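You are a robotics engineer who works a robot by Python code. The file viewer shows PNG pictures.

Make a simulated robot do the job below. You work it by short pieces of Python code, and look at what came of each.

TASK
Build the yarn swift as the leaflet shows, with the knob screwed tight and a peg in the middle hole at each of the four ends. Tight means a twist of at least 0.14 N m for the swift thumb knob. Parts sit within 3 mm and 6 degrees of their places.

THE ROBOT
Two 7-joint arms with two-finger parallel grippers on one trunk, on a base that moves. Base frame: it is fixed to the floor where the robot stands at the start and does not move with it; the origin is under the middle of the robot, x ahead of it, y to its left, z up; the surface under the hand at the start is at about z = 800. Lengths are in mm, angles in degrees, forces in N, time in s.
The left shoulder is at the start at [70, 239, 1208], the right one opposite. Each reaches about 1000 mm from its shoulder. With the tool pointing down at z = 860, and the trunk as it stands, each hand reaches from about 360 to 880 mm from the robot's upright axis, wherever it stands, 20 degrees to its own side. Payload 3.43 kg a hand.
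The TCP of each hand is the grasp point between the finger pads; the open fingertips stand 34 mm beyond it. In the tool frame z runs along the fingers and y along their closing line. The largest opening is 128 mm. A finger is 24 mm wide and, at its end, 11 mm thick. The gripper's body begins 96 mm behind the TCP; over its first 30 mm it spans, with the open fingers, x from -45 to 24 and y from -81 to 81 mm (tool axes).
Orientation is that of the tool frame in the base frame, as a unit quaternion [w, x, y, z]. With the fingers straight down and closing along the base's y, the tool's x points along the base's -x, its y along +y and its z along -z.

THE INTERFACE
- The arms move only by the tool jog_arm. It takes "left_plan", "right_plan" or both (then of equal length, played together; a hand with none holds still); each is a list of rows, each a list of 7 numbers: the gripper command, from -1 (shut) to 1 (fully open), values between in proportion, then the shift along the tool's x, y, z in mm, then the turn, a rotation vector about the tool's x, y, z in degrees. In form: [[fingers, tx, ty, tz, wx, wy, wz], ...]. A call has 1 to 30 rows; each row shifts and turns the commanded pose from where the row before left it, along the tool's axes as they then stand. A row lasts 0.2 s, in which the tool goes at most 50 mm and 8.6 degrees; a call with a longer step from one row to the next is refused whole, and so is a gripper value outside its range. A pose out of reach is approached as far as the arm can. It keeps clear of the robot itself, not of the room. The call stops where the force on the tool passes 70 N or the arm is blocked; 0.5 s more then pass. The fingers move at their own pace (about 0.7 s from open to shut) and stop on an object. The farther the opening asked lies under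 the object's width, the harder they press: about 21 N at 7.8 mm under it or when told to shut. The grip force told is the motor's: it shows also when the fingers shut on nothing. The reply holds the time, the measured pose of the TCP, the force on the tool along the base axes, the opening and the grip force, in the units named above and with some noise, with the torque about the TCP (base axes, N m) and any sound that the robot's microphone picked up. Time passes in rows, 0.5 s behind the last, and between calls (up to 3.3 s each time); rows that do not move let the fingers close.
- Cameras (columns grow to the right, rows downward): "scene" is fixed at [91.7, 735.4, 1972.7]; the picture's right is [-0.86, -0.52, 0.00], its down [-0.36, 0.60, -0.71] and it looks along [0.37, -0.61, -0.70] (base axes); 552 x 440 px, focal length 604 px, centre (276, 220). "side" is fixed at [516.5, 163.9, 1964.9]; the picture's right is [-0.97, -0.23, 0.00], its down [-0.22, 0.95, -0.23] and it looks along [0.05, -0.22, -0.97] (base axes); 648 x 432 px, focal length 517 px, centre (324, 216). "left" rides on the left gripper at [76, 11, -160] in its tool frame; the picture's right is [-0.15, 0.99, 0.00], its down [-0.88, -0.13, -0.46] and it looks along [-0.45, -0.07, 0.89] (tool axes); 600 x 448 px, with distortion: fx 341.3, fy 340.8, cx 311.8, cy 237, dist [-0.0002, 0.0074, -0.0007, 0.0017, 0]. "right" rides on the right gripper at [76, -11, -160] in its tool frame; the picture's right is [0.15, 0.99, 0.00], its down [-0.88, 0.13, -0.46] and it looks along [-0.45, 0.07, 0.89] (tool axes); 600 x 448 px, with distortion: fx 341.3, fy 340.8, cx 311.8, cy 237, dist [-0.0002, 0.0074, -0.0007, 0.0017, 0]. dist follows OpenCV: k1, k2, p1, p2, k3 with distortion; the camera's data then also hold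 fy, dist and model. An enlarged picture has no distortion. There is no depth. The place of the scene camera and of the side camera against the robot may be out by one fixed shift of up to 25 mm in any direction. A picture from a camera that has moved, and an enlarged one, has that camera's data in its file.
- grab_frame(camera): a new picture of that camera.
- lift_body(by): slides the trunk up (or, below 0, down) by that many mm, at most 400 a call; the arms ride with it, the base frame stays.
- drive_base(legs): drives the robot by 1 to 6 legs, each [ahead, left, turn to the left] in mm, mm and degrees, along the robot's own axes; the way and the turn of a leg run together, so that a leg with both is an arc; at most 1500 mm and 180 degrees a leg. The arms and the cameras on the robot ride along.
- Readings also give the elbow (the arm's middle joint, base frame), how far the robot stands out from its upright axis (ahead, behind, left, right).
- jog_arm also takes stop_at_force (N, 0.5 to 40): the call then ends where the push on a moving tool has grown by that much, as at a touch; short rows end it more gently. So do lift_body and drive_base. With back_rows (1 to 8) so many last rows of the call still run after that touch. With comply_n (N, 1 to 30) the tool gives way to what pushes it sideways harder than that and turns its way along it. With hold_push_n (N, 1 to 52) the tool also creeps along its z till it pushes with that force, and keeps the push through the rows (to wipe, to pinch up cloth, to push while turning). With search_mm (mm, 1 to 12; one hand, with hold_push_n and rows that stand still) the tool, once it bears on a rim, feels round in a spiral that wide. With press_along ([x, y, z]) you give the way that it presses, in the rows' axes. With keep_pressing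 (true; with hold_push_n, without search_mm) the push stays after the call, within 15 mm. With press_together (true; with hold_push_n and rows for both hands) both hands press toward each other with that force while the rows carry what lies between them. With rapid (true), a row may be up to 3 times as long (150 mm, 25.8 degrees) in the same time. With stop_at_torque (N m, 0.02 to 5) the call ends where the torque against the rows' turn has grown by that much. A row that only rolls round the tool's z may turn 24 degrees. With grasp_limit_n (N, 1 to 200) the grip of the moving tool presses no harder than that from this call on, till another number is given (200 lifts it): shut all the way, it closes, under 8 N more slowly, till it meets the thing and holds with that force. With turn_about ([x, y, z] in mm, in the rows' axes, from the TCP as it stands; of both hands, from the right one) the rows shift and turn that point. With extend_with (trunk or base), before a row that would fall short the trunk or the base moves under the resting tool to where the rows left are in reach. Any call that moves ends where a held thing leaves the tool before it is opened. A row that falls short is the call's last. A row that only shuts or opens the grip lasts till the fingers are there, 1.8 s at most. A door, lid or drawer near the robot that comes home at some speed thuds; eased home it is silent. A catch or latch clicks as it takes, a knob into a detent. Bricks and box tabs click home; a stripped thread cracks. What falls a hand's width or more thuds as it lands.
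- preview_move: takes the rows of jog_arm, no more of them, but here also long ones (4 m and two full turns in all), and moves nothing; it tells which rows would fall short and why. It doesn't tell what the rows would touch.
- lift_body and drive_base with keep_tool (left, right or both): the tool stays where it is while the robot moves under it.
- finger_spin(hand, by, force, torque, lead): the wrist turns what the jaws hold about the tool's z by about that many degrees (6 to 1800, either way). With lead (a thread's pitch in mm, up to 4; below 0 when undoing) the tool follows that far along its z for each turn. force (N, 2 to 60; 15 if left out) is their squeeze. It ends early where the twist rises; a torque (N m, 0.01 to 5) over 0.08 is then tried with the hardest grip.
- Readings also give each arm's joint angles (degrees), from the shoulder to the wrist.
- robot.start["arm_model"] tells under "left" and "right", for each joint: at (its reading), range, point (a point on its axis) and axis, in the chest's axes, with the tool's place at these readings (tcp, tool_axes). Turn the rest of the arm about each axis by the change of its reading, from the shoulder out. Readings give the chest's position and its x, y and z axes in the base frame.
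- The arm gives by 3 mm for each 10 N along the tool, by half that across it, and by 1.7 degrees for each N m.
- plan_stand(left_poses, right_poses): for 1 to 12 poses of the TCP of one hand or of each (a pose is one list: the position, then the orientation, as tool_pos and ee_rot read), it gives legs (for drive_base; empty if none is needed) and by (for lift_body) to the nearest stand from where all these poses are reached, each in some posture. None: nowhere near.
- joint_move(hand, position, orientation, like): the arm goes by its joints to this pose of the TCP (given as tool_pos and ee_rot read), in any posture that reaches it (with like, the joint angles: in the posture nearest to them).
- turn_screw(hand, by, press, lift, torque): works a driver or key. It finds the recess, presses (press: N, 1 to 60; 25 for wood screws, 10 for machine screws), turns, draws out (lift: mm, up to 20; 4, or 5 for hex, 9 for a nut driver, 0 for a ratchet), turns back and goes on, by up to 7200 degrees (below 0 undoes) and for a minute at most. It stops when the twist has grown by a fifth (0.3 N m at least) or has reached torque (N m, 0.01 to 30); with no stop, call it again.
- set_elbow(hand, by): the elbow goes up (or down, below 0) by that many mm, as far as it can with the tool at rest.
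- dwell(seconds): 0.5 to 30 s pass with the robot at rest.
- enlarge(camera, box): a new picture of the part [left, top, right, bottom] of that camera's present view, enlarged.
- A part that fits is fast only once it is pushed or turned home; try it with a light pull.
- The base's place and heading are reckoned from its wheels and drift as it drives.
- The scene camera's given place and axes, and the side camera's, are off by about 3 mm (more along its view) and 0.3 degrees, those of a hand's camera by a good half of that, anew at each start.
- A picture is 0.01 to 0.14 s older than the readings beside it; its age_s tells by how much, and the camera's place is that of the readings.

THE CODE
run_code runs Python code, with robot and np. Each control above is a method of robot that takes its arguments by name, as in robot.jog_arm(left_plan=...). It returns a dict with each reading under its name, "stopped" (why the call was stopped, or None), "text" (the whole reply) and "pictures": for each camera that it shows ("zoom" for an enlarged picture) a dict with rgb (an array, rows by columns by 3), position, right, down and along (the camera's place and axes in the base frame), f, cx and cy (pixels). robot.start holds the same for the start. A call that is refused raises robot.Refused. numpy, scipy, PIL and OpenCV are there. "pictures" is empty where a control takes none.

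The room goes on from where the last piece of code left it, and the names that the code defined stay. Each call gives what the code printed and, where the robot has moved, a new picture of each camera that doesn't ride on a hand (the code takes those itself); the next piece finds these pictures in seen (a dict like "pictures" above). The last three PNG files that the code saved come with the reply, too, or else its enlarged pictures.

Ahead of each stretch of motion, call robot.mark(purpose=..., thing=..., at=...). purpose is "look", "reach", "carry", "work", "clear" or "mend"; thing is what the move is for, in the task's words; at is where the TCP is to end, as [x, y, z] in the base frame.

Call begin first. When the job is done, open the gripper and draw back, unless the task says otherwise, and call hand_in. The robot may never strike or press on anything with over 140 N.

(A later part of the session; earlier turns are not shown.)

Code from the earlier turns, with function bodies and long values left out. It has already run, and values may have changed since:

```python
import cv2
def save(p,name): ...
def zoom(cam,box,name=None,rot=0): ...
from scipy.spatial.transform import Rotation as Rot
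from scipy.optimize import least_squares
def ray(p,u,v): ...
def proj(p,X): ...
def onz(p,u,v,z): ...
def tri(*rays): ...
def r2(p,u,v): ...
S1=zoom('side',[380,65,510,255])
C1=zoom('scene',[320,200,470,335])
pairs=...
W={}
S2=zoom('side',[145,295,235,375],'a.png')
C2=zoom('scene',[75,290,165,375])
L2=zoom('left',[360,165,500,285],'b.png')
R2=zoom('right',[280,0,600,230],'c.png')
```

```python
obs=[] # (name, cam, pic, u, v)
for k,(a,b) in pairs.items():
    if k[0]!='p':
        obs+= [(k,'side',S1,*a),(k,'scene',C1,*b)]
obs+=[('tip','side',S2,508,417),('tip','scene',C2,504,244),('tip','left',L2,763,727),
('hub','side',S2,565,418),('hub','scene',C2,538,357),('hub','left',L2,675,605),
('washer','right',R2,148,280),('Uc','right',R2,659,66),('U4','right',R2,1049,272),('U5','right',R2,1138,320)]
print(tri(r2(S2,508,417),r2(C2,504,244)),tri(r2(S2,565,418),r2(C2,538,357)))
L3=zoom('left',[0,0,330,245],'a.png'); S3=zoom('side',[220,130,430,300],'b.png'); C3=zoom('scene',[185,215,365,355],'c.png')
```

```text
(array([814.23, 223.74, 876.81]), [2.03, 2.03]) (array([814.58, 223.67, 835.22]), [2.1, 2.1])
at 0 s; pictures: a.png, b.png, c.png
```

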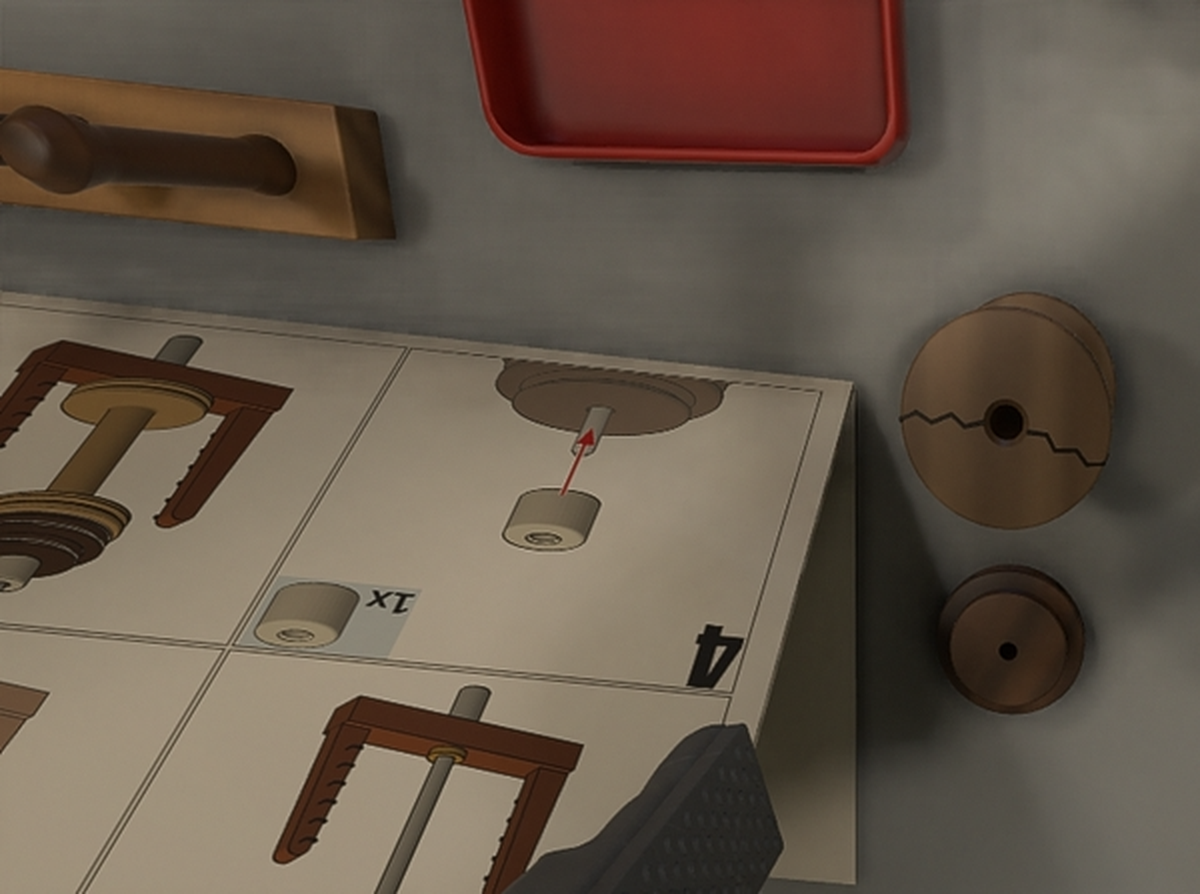

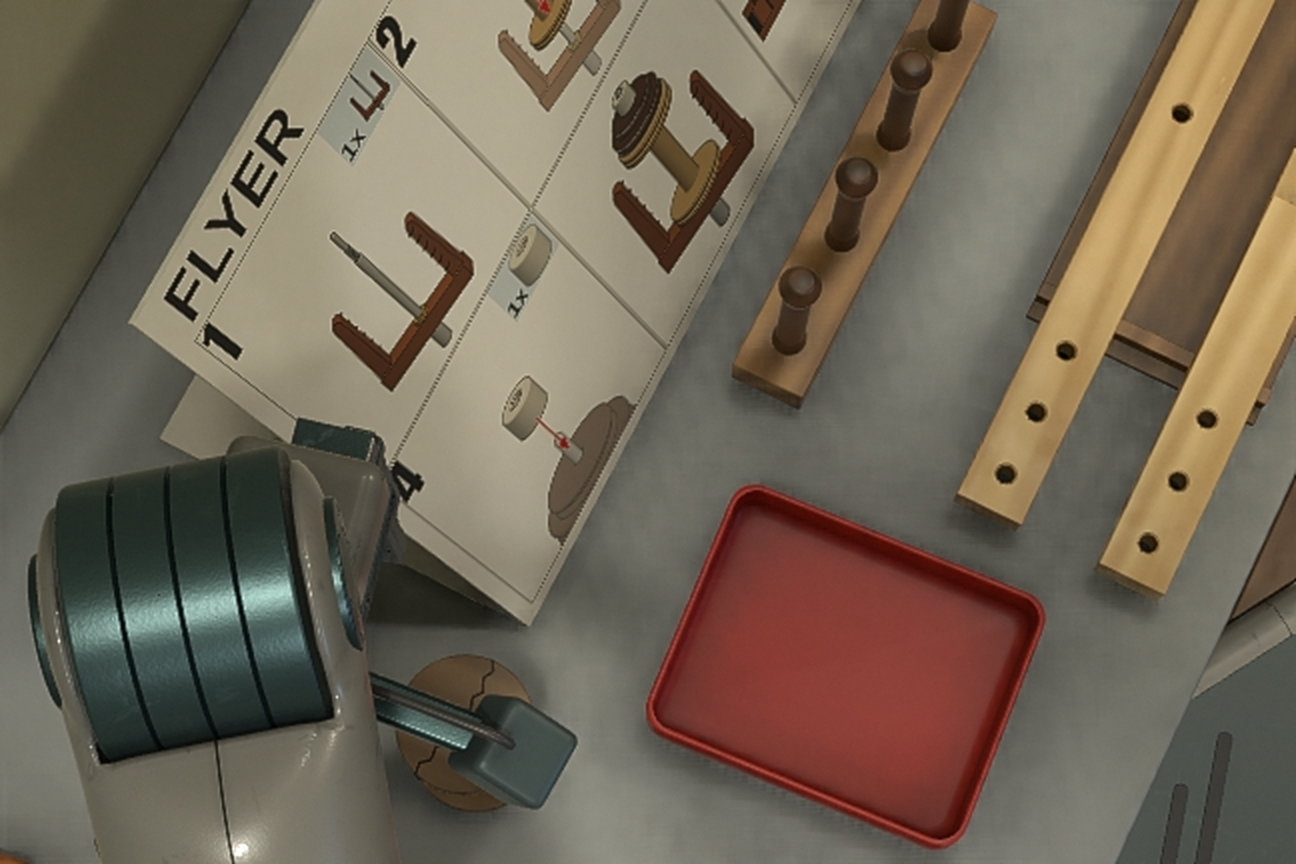

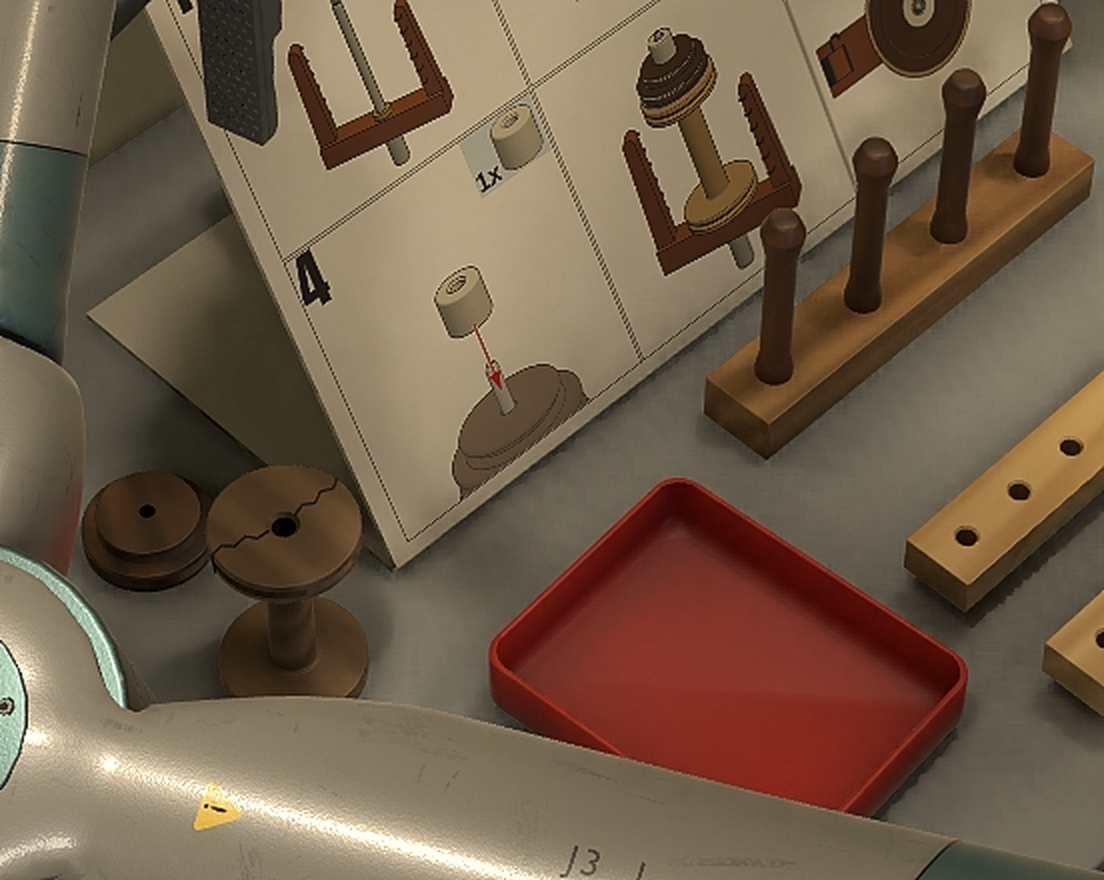

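```python
obs+=[('fl_in','left',L3,821,392),('fl_in','side',S3,530,600),('fl_in','scene',C3,407,541),
('fl_mid','left',L3,408,348),('fl_mid','side',S3,665,347),('fl_mid','scene',C3,641,360),
('fl_x','left',L3,229,648),('fl_x','side',S3,531,206),('fl_x','scene',C3,529,89),
('rk1','left',L3,334,105),('rk1','side',S3,801,394),('rk1','scene',C3,768,423),('rk1','right',R2,1001,670),
('rk2','left',L3,356,238),('rk2','side',S3,734,364),('rk2','scene',C3,705,378),('rk2','right',R2,934,762),
('bob','left',L3,1006,422),('bob','scene',C3,285,524),('whorl','left',L3,1008,651),('whorl','scene',C3,147,511)]
def corr(p,dp,dr,hand=False):
    # dp: shift, dr: rotvec (rad) in camera axes if hand else base axes for the shift
    Rm=np.stack([p['right'],p['down'],p['along']],1).astype(float)
    U,_,Vt=np.linalg.svd(Rm); Rm=U@Vt
    q=dict(p); q['position']=np.array(p['position'],float)+(Rm@dp if hand else dp)
    Rn=Rm@Rot.from_rotvec(dr).as_matrix()
    q['right'],q['down'],q['along']=Rn.T
    return q
cams=['side','scene','left','right']
def getcam(x,cam,p):
    i=3+6*cams.index(cam)
    hand=cam in('left','right')
    return corr(p,x[i:i+3]+(0 if hand else x[:3]),x[i+3:i+6],hand)
def bundle(obs):
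    names=sorted(set(o[0] for o in obs))
    X0=[tri(*[r2(o[2],o[3],o[4]) for o in obs if o[0]==n])[0] for n in names]
    x0=np.r_[np.zeros(27),np.ravel(X0)]
    def res(x):
        P=dict(zip(names,x[27:].reshape(-1,3))); out=[]
        cache={}
        for n,c,p,u,v in obs:
            if id(p) not in cache: cache[id(p)]=getcam(x,c,p)
            q=cache[id(p)]
            out+=list((proj(q,P[n])[0]-[u/2,v/2])/(0.6+ (p['f']*0.001 if c in('left','right') else 0)))
        out+=list(x[:3]/15)
        for j,c in enumerate(cams):
            i=3+6*j; s=1 if j<2 else .55
            out+=list(x[i:i+3]/(2.5*s))+list(np.degrees(x[i+3:i+6])/(0.22*s))
        zs=[P[k][2] for k in names if k[0] in 'UL' and k!='Lc' and len(k)==2]
        out+=list((np.array(zs)-np.mean(zs))/0.3)
        out+=list((P['tip']-P['hub'])[:2]/0.2)
        return np.array(out)
    s=least_squares(res,x0,x_scale='jac')
    cov=np.linalg.inv(s.jac.T@s.jac); sd=np.sqrt(np.diag(cov))
    return s.x[:27],dict(zip(names,s.x[27:].reshape(-1,3))),dict(zip(names,sd[27:].reshape(-1,3))),s
CX,P,SD,s=bundle(obs)
print(s.cost,len(s.fun)); print(CX[:3]); 
for j,c in enumerate(cams): print(c,CX[3+6*j:6+6*j],np.degrees(CX[6+6*j:9+6*j]))
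for k in P: print(k,P[k],SD[k])
```

```text
10.112662261121068 164
[-0.89  1.74 12.02]
side [0.63 1.34 1.3 ] [-0.03  0.21 -0.  ]
scene [-0.65 -1.29 -0.96] [ 0.19  0.2  -0.03]
left [-0.11  1.61  0.46] [-0.1   0.02 -0.07]
right [ 0.56 -1.56 -0.32] [ 0.08  0.04 -0.05]
L1 [ 250.37 -474.14  829.67] [1.63 1.89 2.  ]
L2 [ 258.28 -443.3   829.64] [1.59 1.81 2.  ]
L3 [ 265.95 -412.27  829.66] [1.56 1.73 2.  ]
L4 [ 327.84 -163.96  829.71] [1.37 1.38 2.  ]
L5 [ 335.42 -132.74  829.73] [1.36 1.37 2.  ]
L6 [ 343.38 -101.83  829.68] [1.34 1.38 2.  ]
Lc [ 296.57 -287.53  821.12] [1.45 1.73 2.47]
U1 [ 318.52 -490.93  829.67] [1.52 1.91 2.  ]
U2 [ 326.23 -460.05  829.68] [1.49 1.82 2.  ]
U3 [ 334.1  -428.83  829.71] [1.46 1.74 2.  ]
U4 [ 395.57 -180.6   829.73] [1.27 1.32 1.98]
U5 [ 403.47 -149.57  829.72] [1.26 1.33 1.98]
U6 [ 411.1  -118.27  829.71] [1.27 1.35 2.  ]
Uc [ 364.6  -304.66  829.65] [1.32 1.38 2.  ]
bob [614.81  50.36 888.6 ] [1.39 1.54 2.37]
fl_in [606.77 -17.91 808.31] [1.33 1.44 2.42]
fl_mid [ 573.73 -146.66  809.64] [1.28 1.45 2.45]
fl_x [ 637.45 -163.52  921.92] [1.32 1.48 2.02]
hub [805.13 224.38 860.47] [1.74 1.88 2.03]
rk1 [ 508.02 -135.4   821.34] [1.22 1.31 2.04]
rk2 [ 541.38 -142.96  821.36] [1.23 1.31 2.06]
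tip [805.1  224.42 901.18] [1.74 1.88 1.9 ]
washer [ 435.24 -429.12  805.61] [1.31 1.63 2.48]
whorl [700.07  27.95 816.33] [1.81 1.79 3.06]
at 0 s; pictures: none, as the robot has not moved
```

```python
def Z(cam,box,name=None,rot=0):
    p=zoom(cam,box,name,rot); q=getcam(CX,cam,p); q['raw']=p; q['cam']=cam; return q
S4=Z('side',[0,0,648,432],'a.png'); C4=Z('scene',[0,0,552,440],'b.png'); L4=Z('left',[0,0,600,448],'c.png')
```

```text
at 0 s; pictures: a.png, b.png, c.png
```

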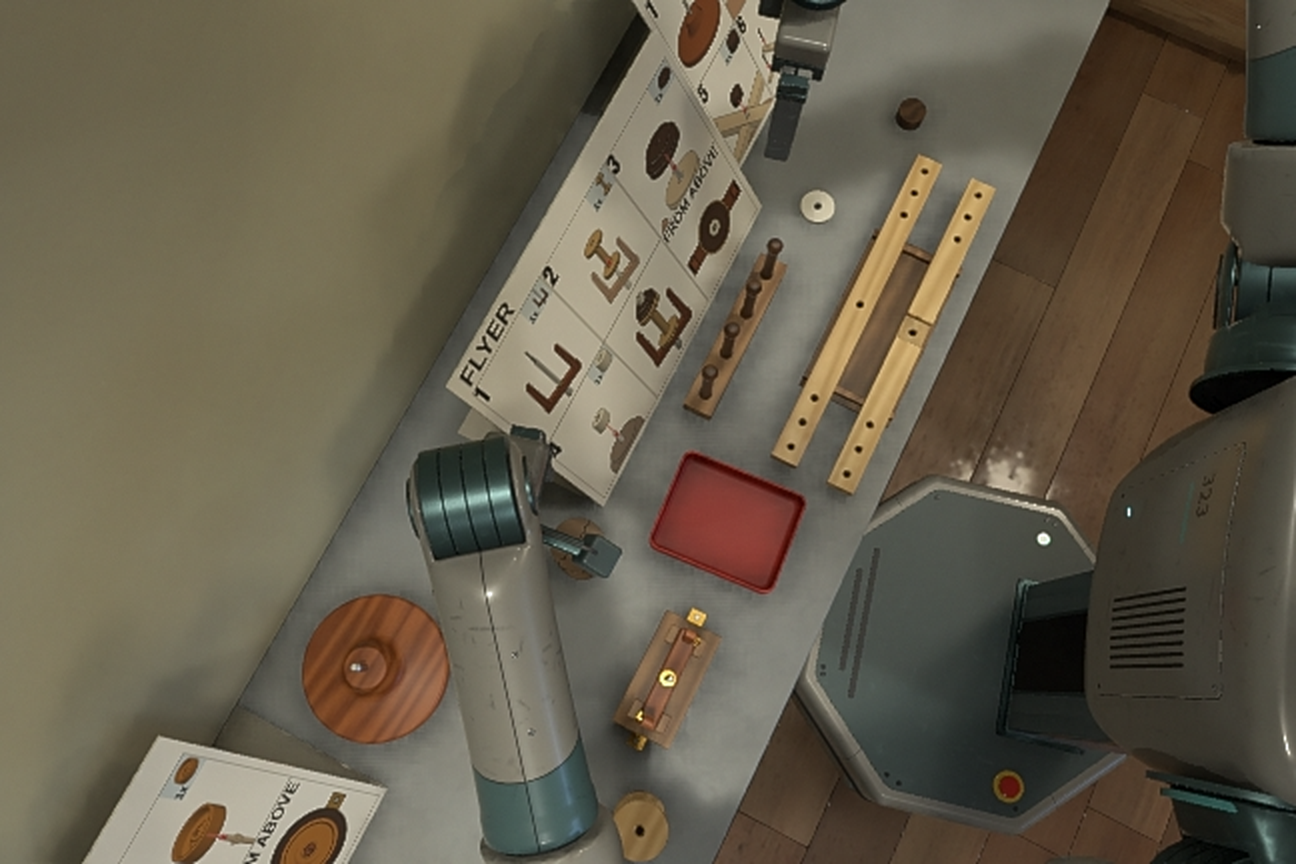

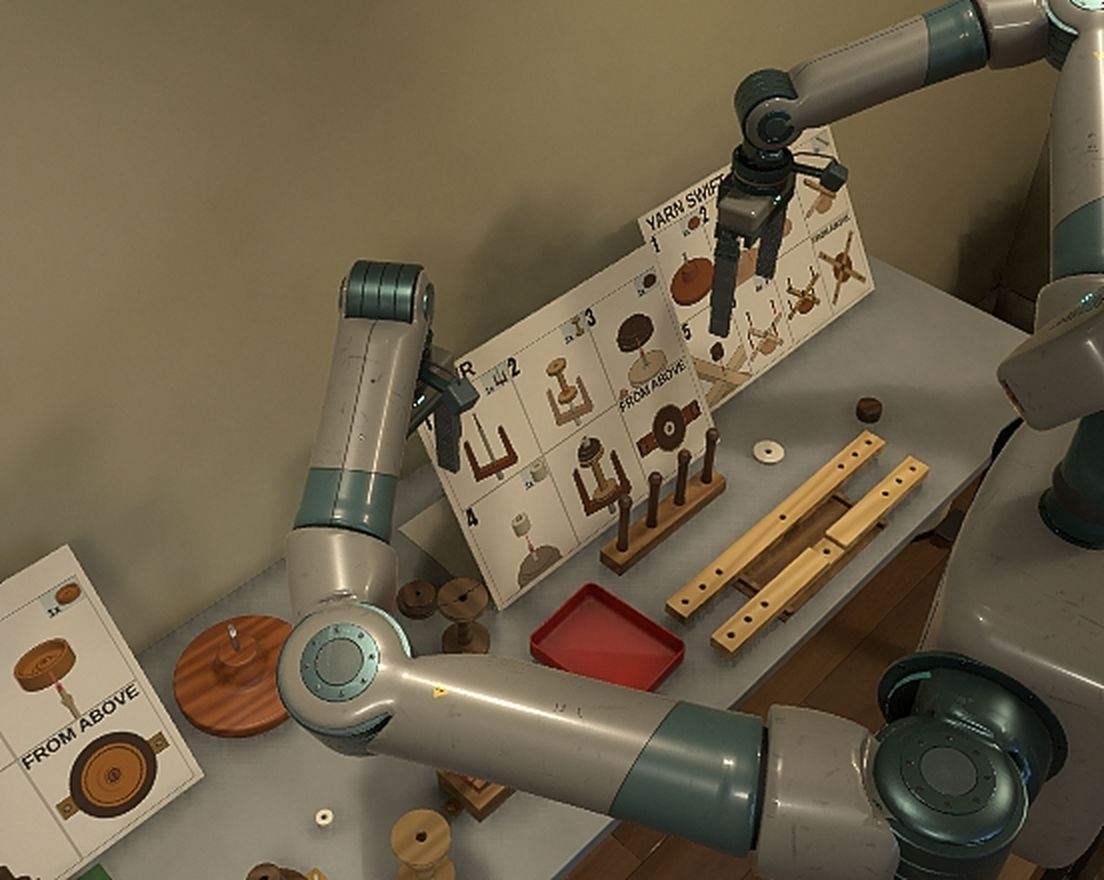

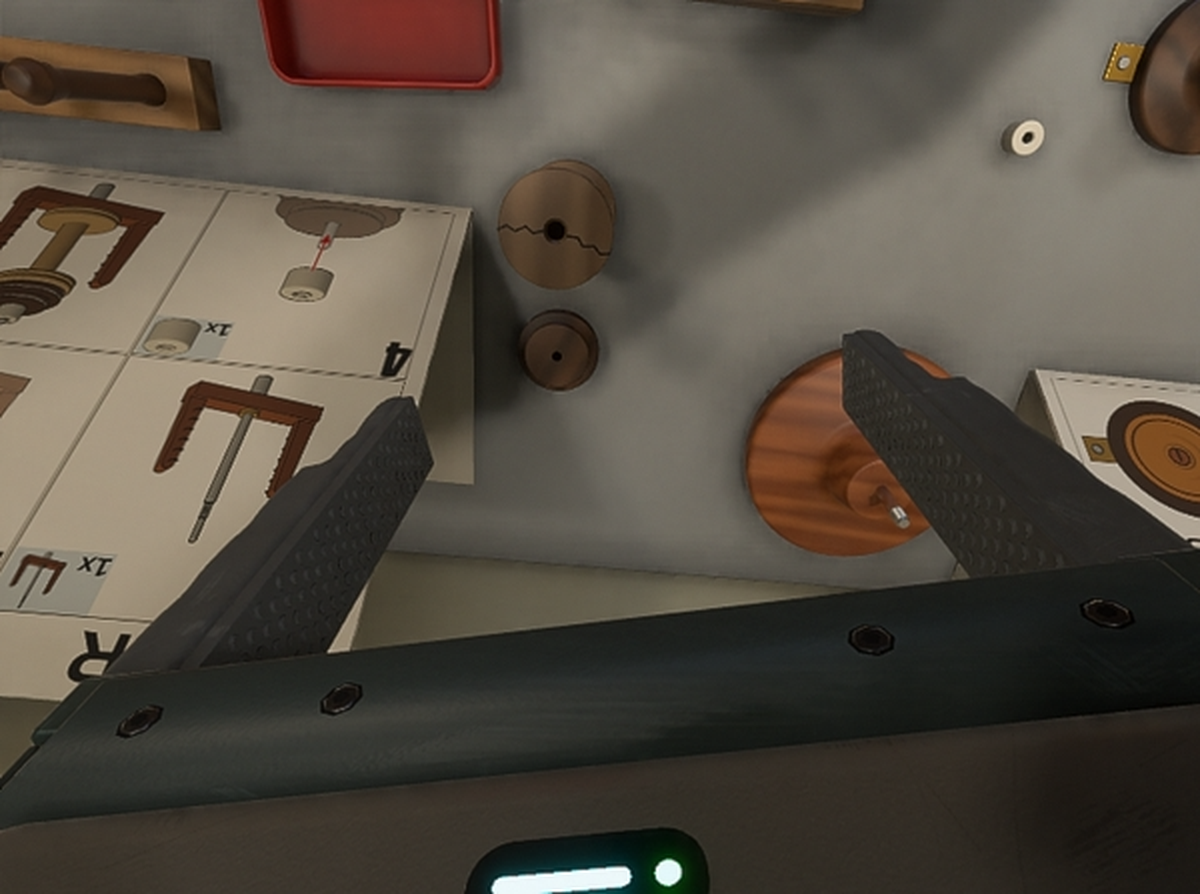

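```python
def oz(p,u,v,z): return onz(p,u/2,v/2,z)
a=oz(S4,242,706,800); b=oz(S4,582,113,800); print('back',a,b, np.degrees(np.arctan2((a-b)[0],(a-b)[1])))
c=oz(S4,718,860,800); d=oz(S4,1110,3,800); print('front',c,d,np.degrees(np.arctan2((c-d)[0],(c-d)[1])))
TA=np.radians(13.95); tn=np.array([np.cos(TA),-np.sin(TA),0]); tt=np.array([np.sin(TA),np.cos(TA),0])
def T(X): return np.array([X@tn,X@tt,X[2]])
print('back',T(a),T(b),'front',T(c),T(d))
for k in P: print(k,T(P[k]))
print('leaf3 front corner',T(tri(r2(S4,387,788),r2(C4,204,775),r2(L4,1033,369))[0]))
print('leaf3 top corner',T(tri(r2(S4,159,737),r2(C4,68,544))[0]))
print('leaf3 back foot',T(oz(S4,240,706,800)))
print('flyer front corner',T(oz(S4,603,506,800)),T(oz(S4,761,205,800)),'back foot',T(oz(S4,458,433,800)))
print('flyer top',T(tri(r2(S4,654,30),r2(C4,646,241))[0]))
print('swift top',T(oz(C4,639,218,1060)), 'swift front',T(oz(S4,741,166,800)),T(oz(C4,875,290,800)))
print('knob',T(tri(r2(S4,911,110),r2(C4,869,405))[0]),tri(r2(S4,911,110),r2(C4,869,405)))
print('base edge',T(oz(S4,302,670,815)),T(oz(S4,375,743,815)))
print('whitenut',T(tri(r2(C4,324,816),r2(L4,1028,137))[0]))
print('bobbin2',T(tri(r2(C4,422,836),r2(S4,640,831))[0]))
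print('flyer stand',[T(oz(S4,u,v,820)) for u,v in[(668,610),(719,637),(668,748),(614,723)]], T(oz(S4,668,678,950)))
print('tray',[T(oz(S4,u,v,820)) for u,v in[(690,450),(808,498),(768,594),(648,542)]])
S5=Z('side',[270,0,350,70],'a.png'); C5=Z('scene',[420,60,552,200],'b.png'); R5=Z('right',[220,230,320,330],'c.png')
```

```text
back [940.35 297.54 800.  ] [ 748.71 -489.65  800.  ] 13.682566544679835
front [396.46 335.33 800.  ] [ 117.86 -799.19  800.  ] 13.796615931534875
back [840.89 515.46 800.  ] [ 844.67 -294.71  800.  ] front [303.92 421.01 800.  ] [ 307.05 -747.21  800.  ]
L1 [ 357.28 -399.8   829.67]
L2 [ 357.53 -367.96  829.64]
L3 [ 357.5  -336.    829.66]
L4 [357.7  -80.09 829.71]
L5 [357.53 -47.96 829.73]
L6 [357.8  -16.04 829.68]
Lc [ 357.14 -207.56  821.12]
U1 [ 427.47 -399.66  829.67]
U2 [ 427.52 -367.84  829.68]
U3 [ 427.62 -335.64  829.71]
U4 [427.44 -79.91 829.73]
U5 [427.62 -47.9  829.72]
U6 [427.49 -15.67 829.71]
Uc [ 427.29 -207.78  829.65]
bob [584.54 197.09 888.6 ]
fl_in [593.19 128.9  808.31]
fl_mid [592.16  -4.02 809.64]
fl_x [658.07  -5.02 921.92]
hub [727.29 411.86 860.47]
rk1 [525.68  -8.94 821.34]
rk2 [559.87  -8.23 821.36]
tip [727.25 411.89 901.18]
washer [ 525.85 -311.54  805.61]
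whorl [672.69 195.89 816.33]
leaf3 front corner [654.76 516.84 803.84]
leaf3 top corner [ 803.99  516.88 1065.23]
leaf3 back foot [842.85 516.45 800.  ]
flyer front corner [589.5  138.08 800.  ] [ 589.04 -283.77  800.  ] back foot [780.54 138.42 800.  ]
flyer top [ 736.37 -273.96 1069.63]
swift top [ 787.35 -316.08 1060.  ] swift front [ 633.96 -320.03  800.  ] [ 632.17 -728.88  800.  ]
knob [ 475.71 -476.32  817.34] (array([ 346.85, -576.95,  817.34]), [0.05, 0.05])
base edge [797.86 450.39 815.  ] [687.75 480.52 815.  ]
whitenut [518.83 456.74 813.62]
bobbin2 [396.4  421.33 889.23]
flyer stand [array([469.56, 211.13, 820.  ]), array([406.38, 211.91, 820.  ]), array([403.89, 341.86, 820.  ]), array([467.47, 345.14, 820.  ])] [439.41 277.64 950.  ]
tray [array([528.37,  37.83, 820.  ]), array([384.25,  27.02, 820.  ]), array([378.42, 145.13, 820.  ]), array([523.42, 153.93, 820.  ])]
at 0 s; pictures: a.png, b.png, c.png
```

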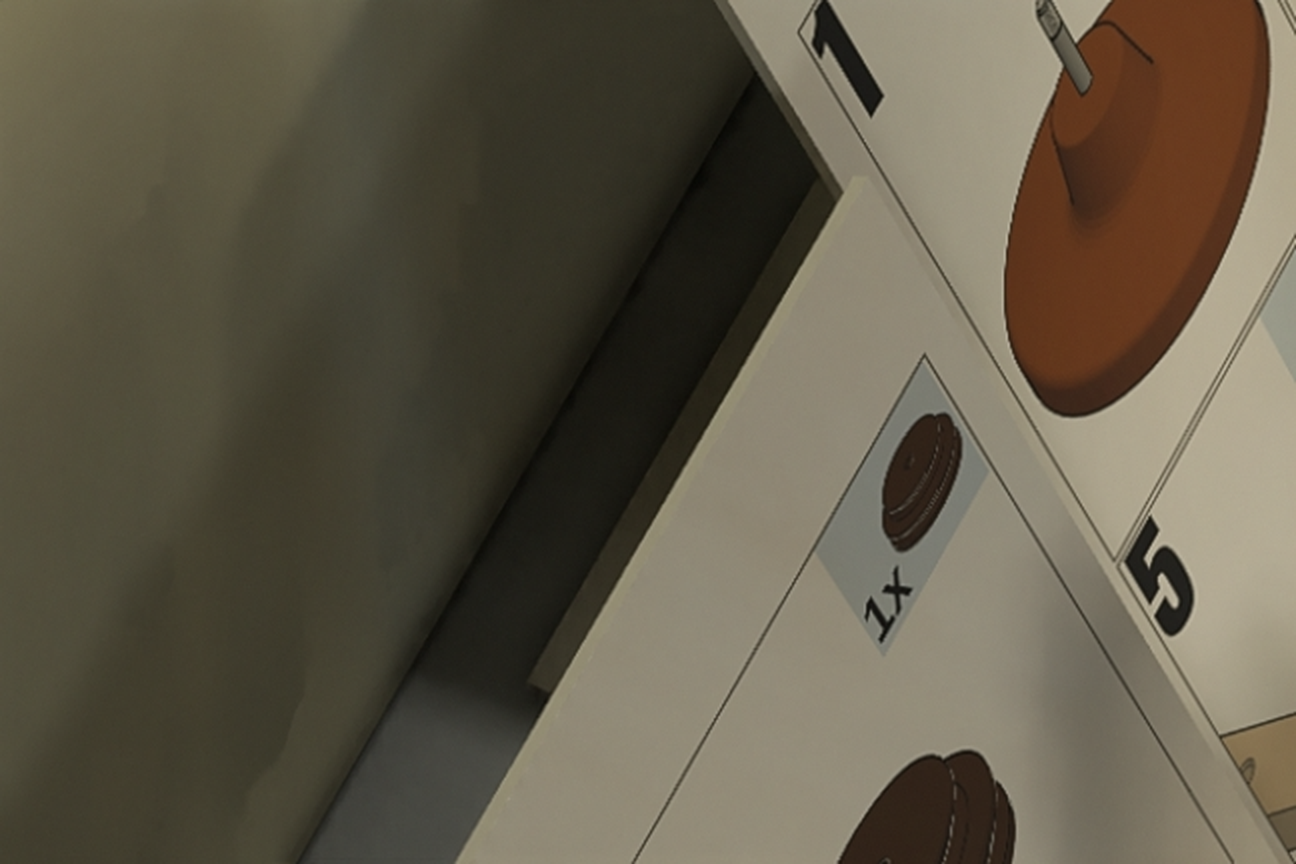

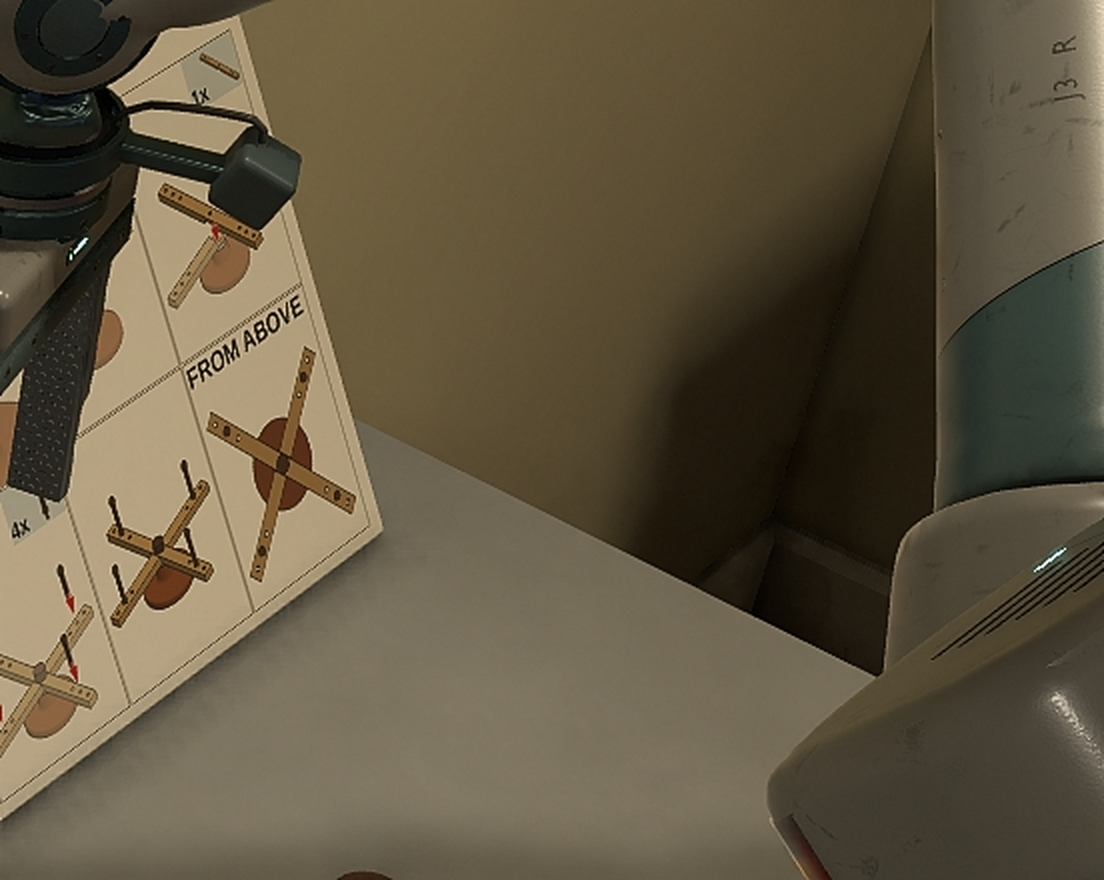

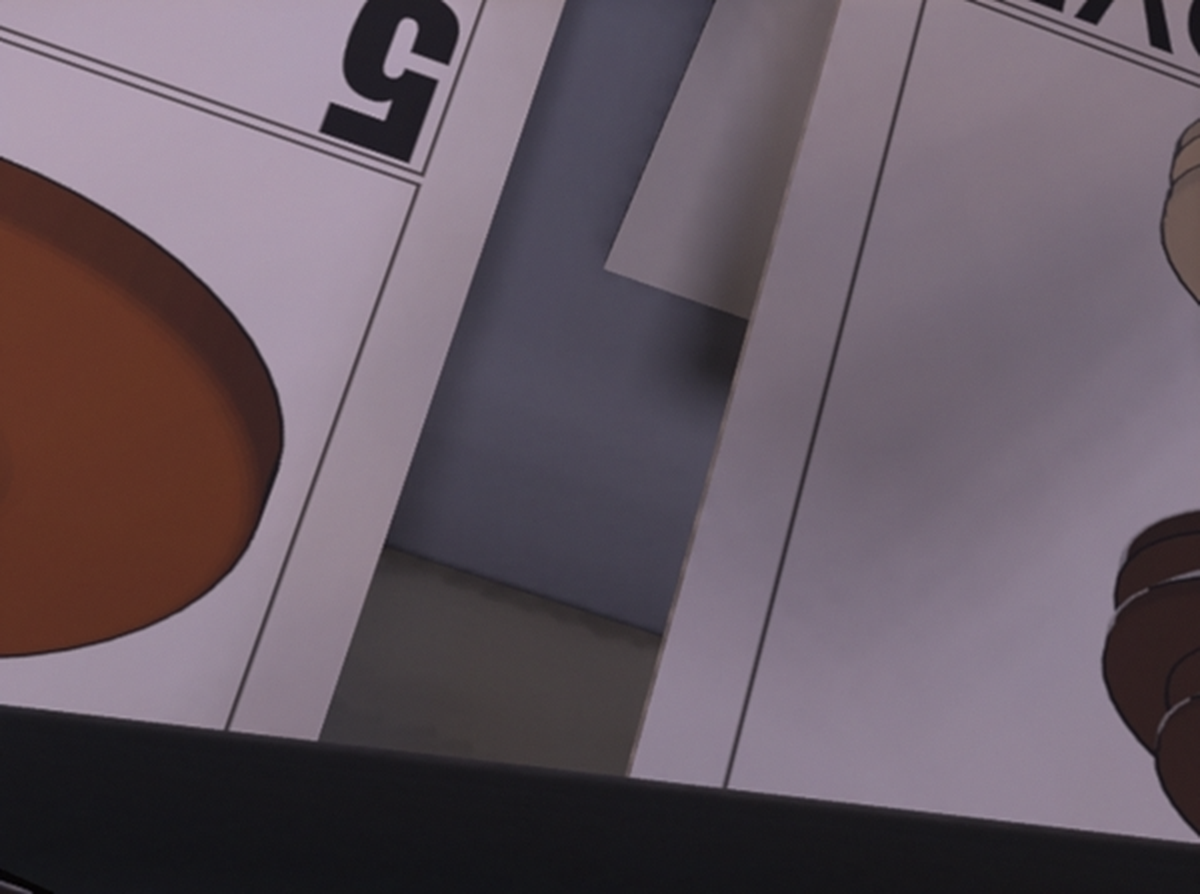

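```python
print('room corner',T(oz(C5,775,523,100)),T(oz(C5,775,523,80)))
C6=Z('scene',[90,370,270,440],'a.png'); L6=Z('left',[470,0,600,120],'b.png'); S6=Z('side',[285,295,385,432],'c.png')
```

```text
room corner [  842.88 -1832.83   100.  ] [  852.78 -1860.1     80.  ]
at 0 s; pictures: a.png, b.png, c.png
```

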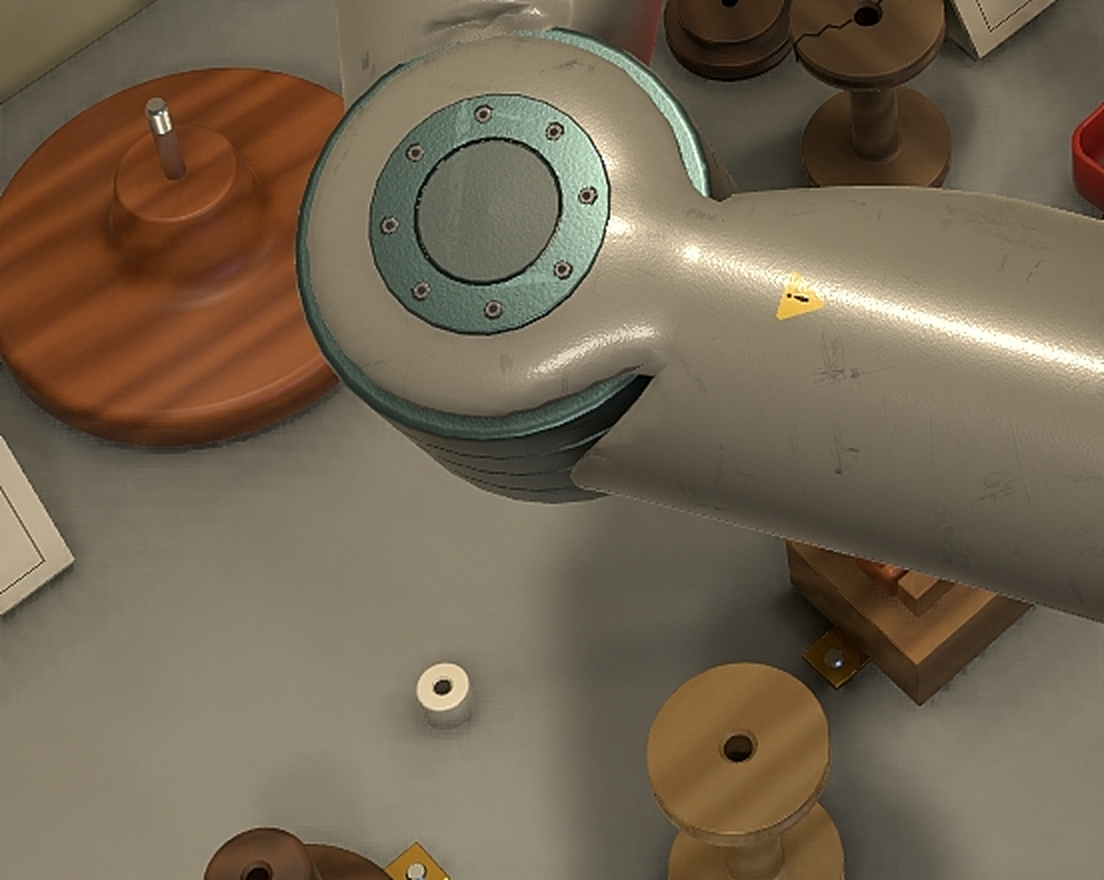

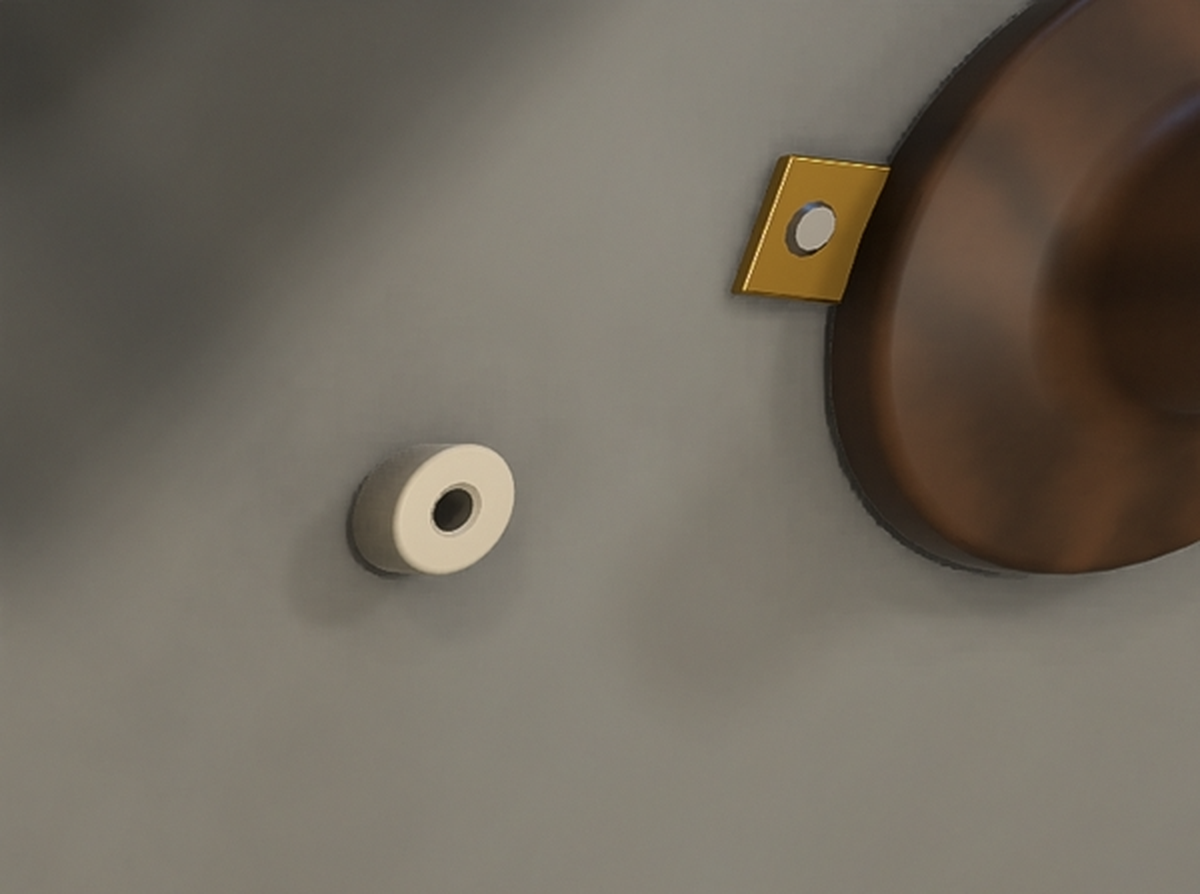

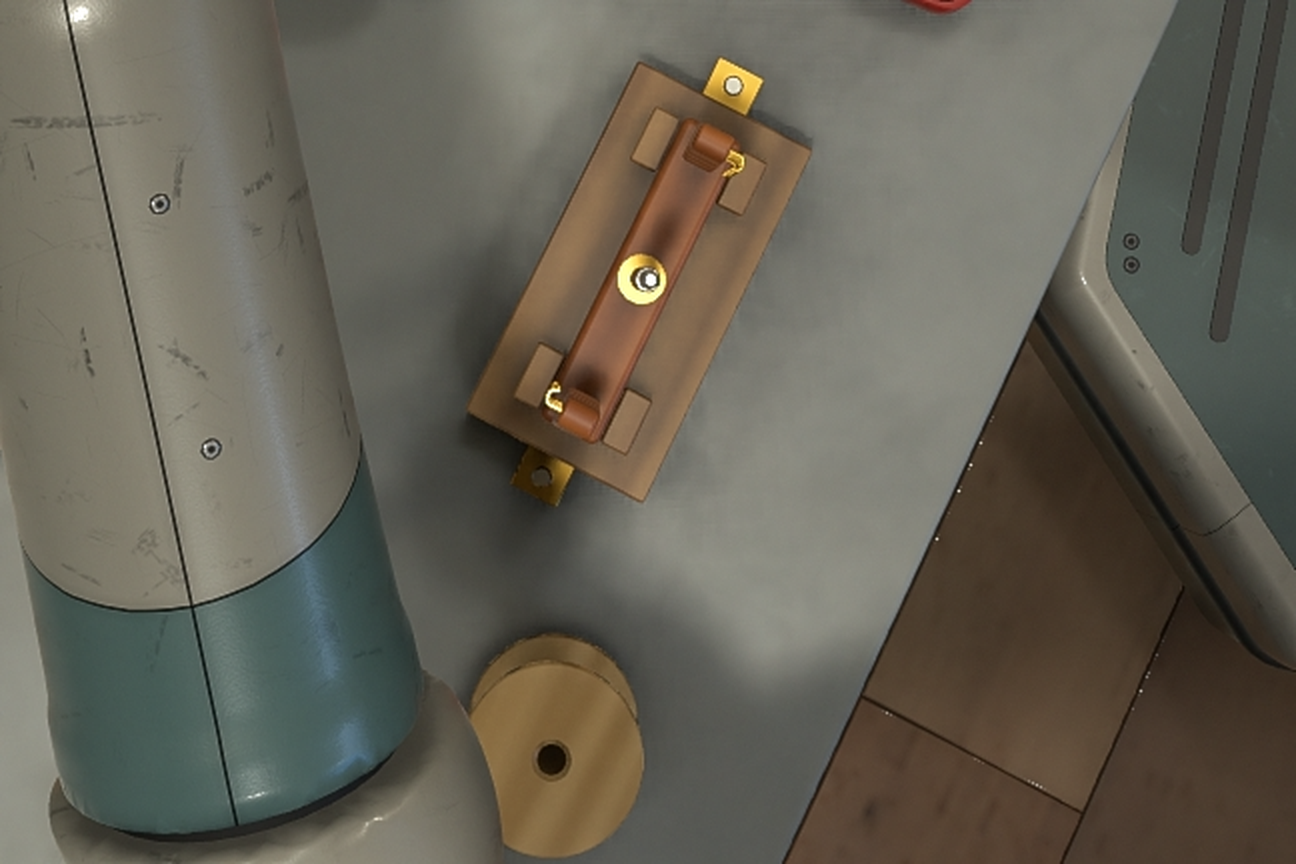

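```python
C7=Z('scene',[370,185,450,245],'a.png'); S7=Z('side',[390,40,490,120],'b.png'); R7=Z('right',[280,40,360,105],'c.png')
```

```text
at 0 s; pictures: a.png, b.png, c.png
```

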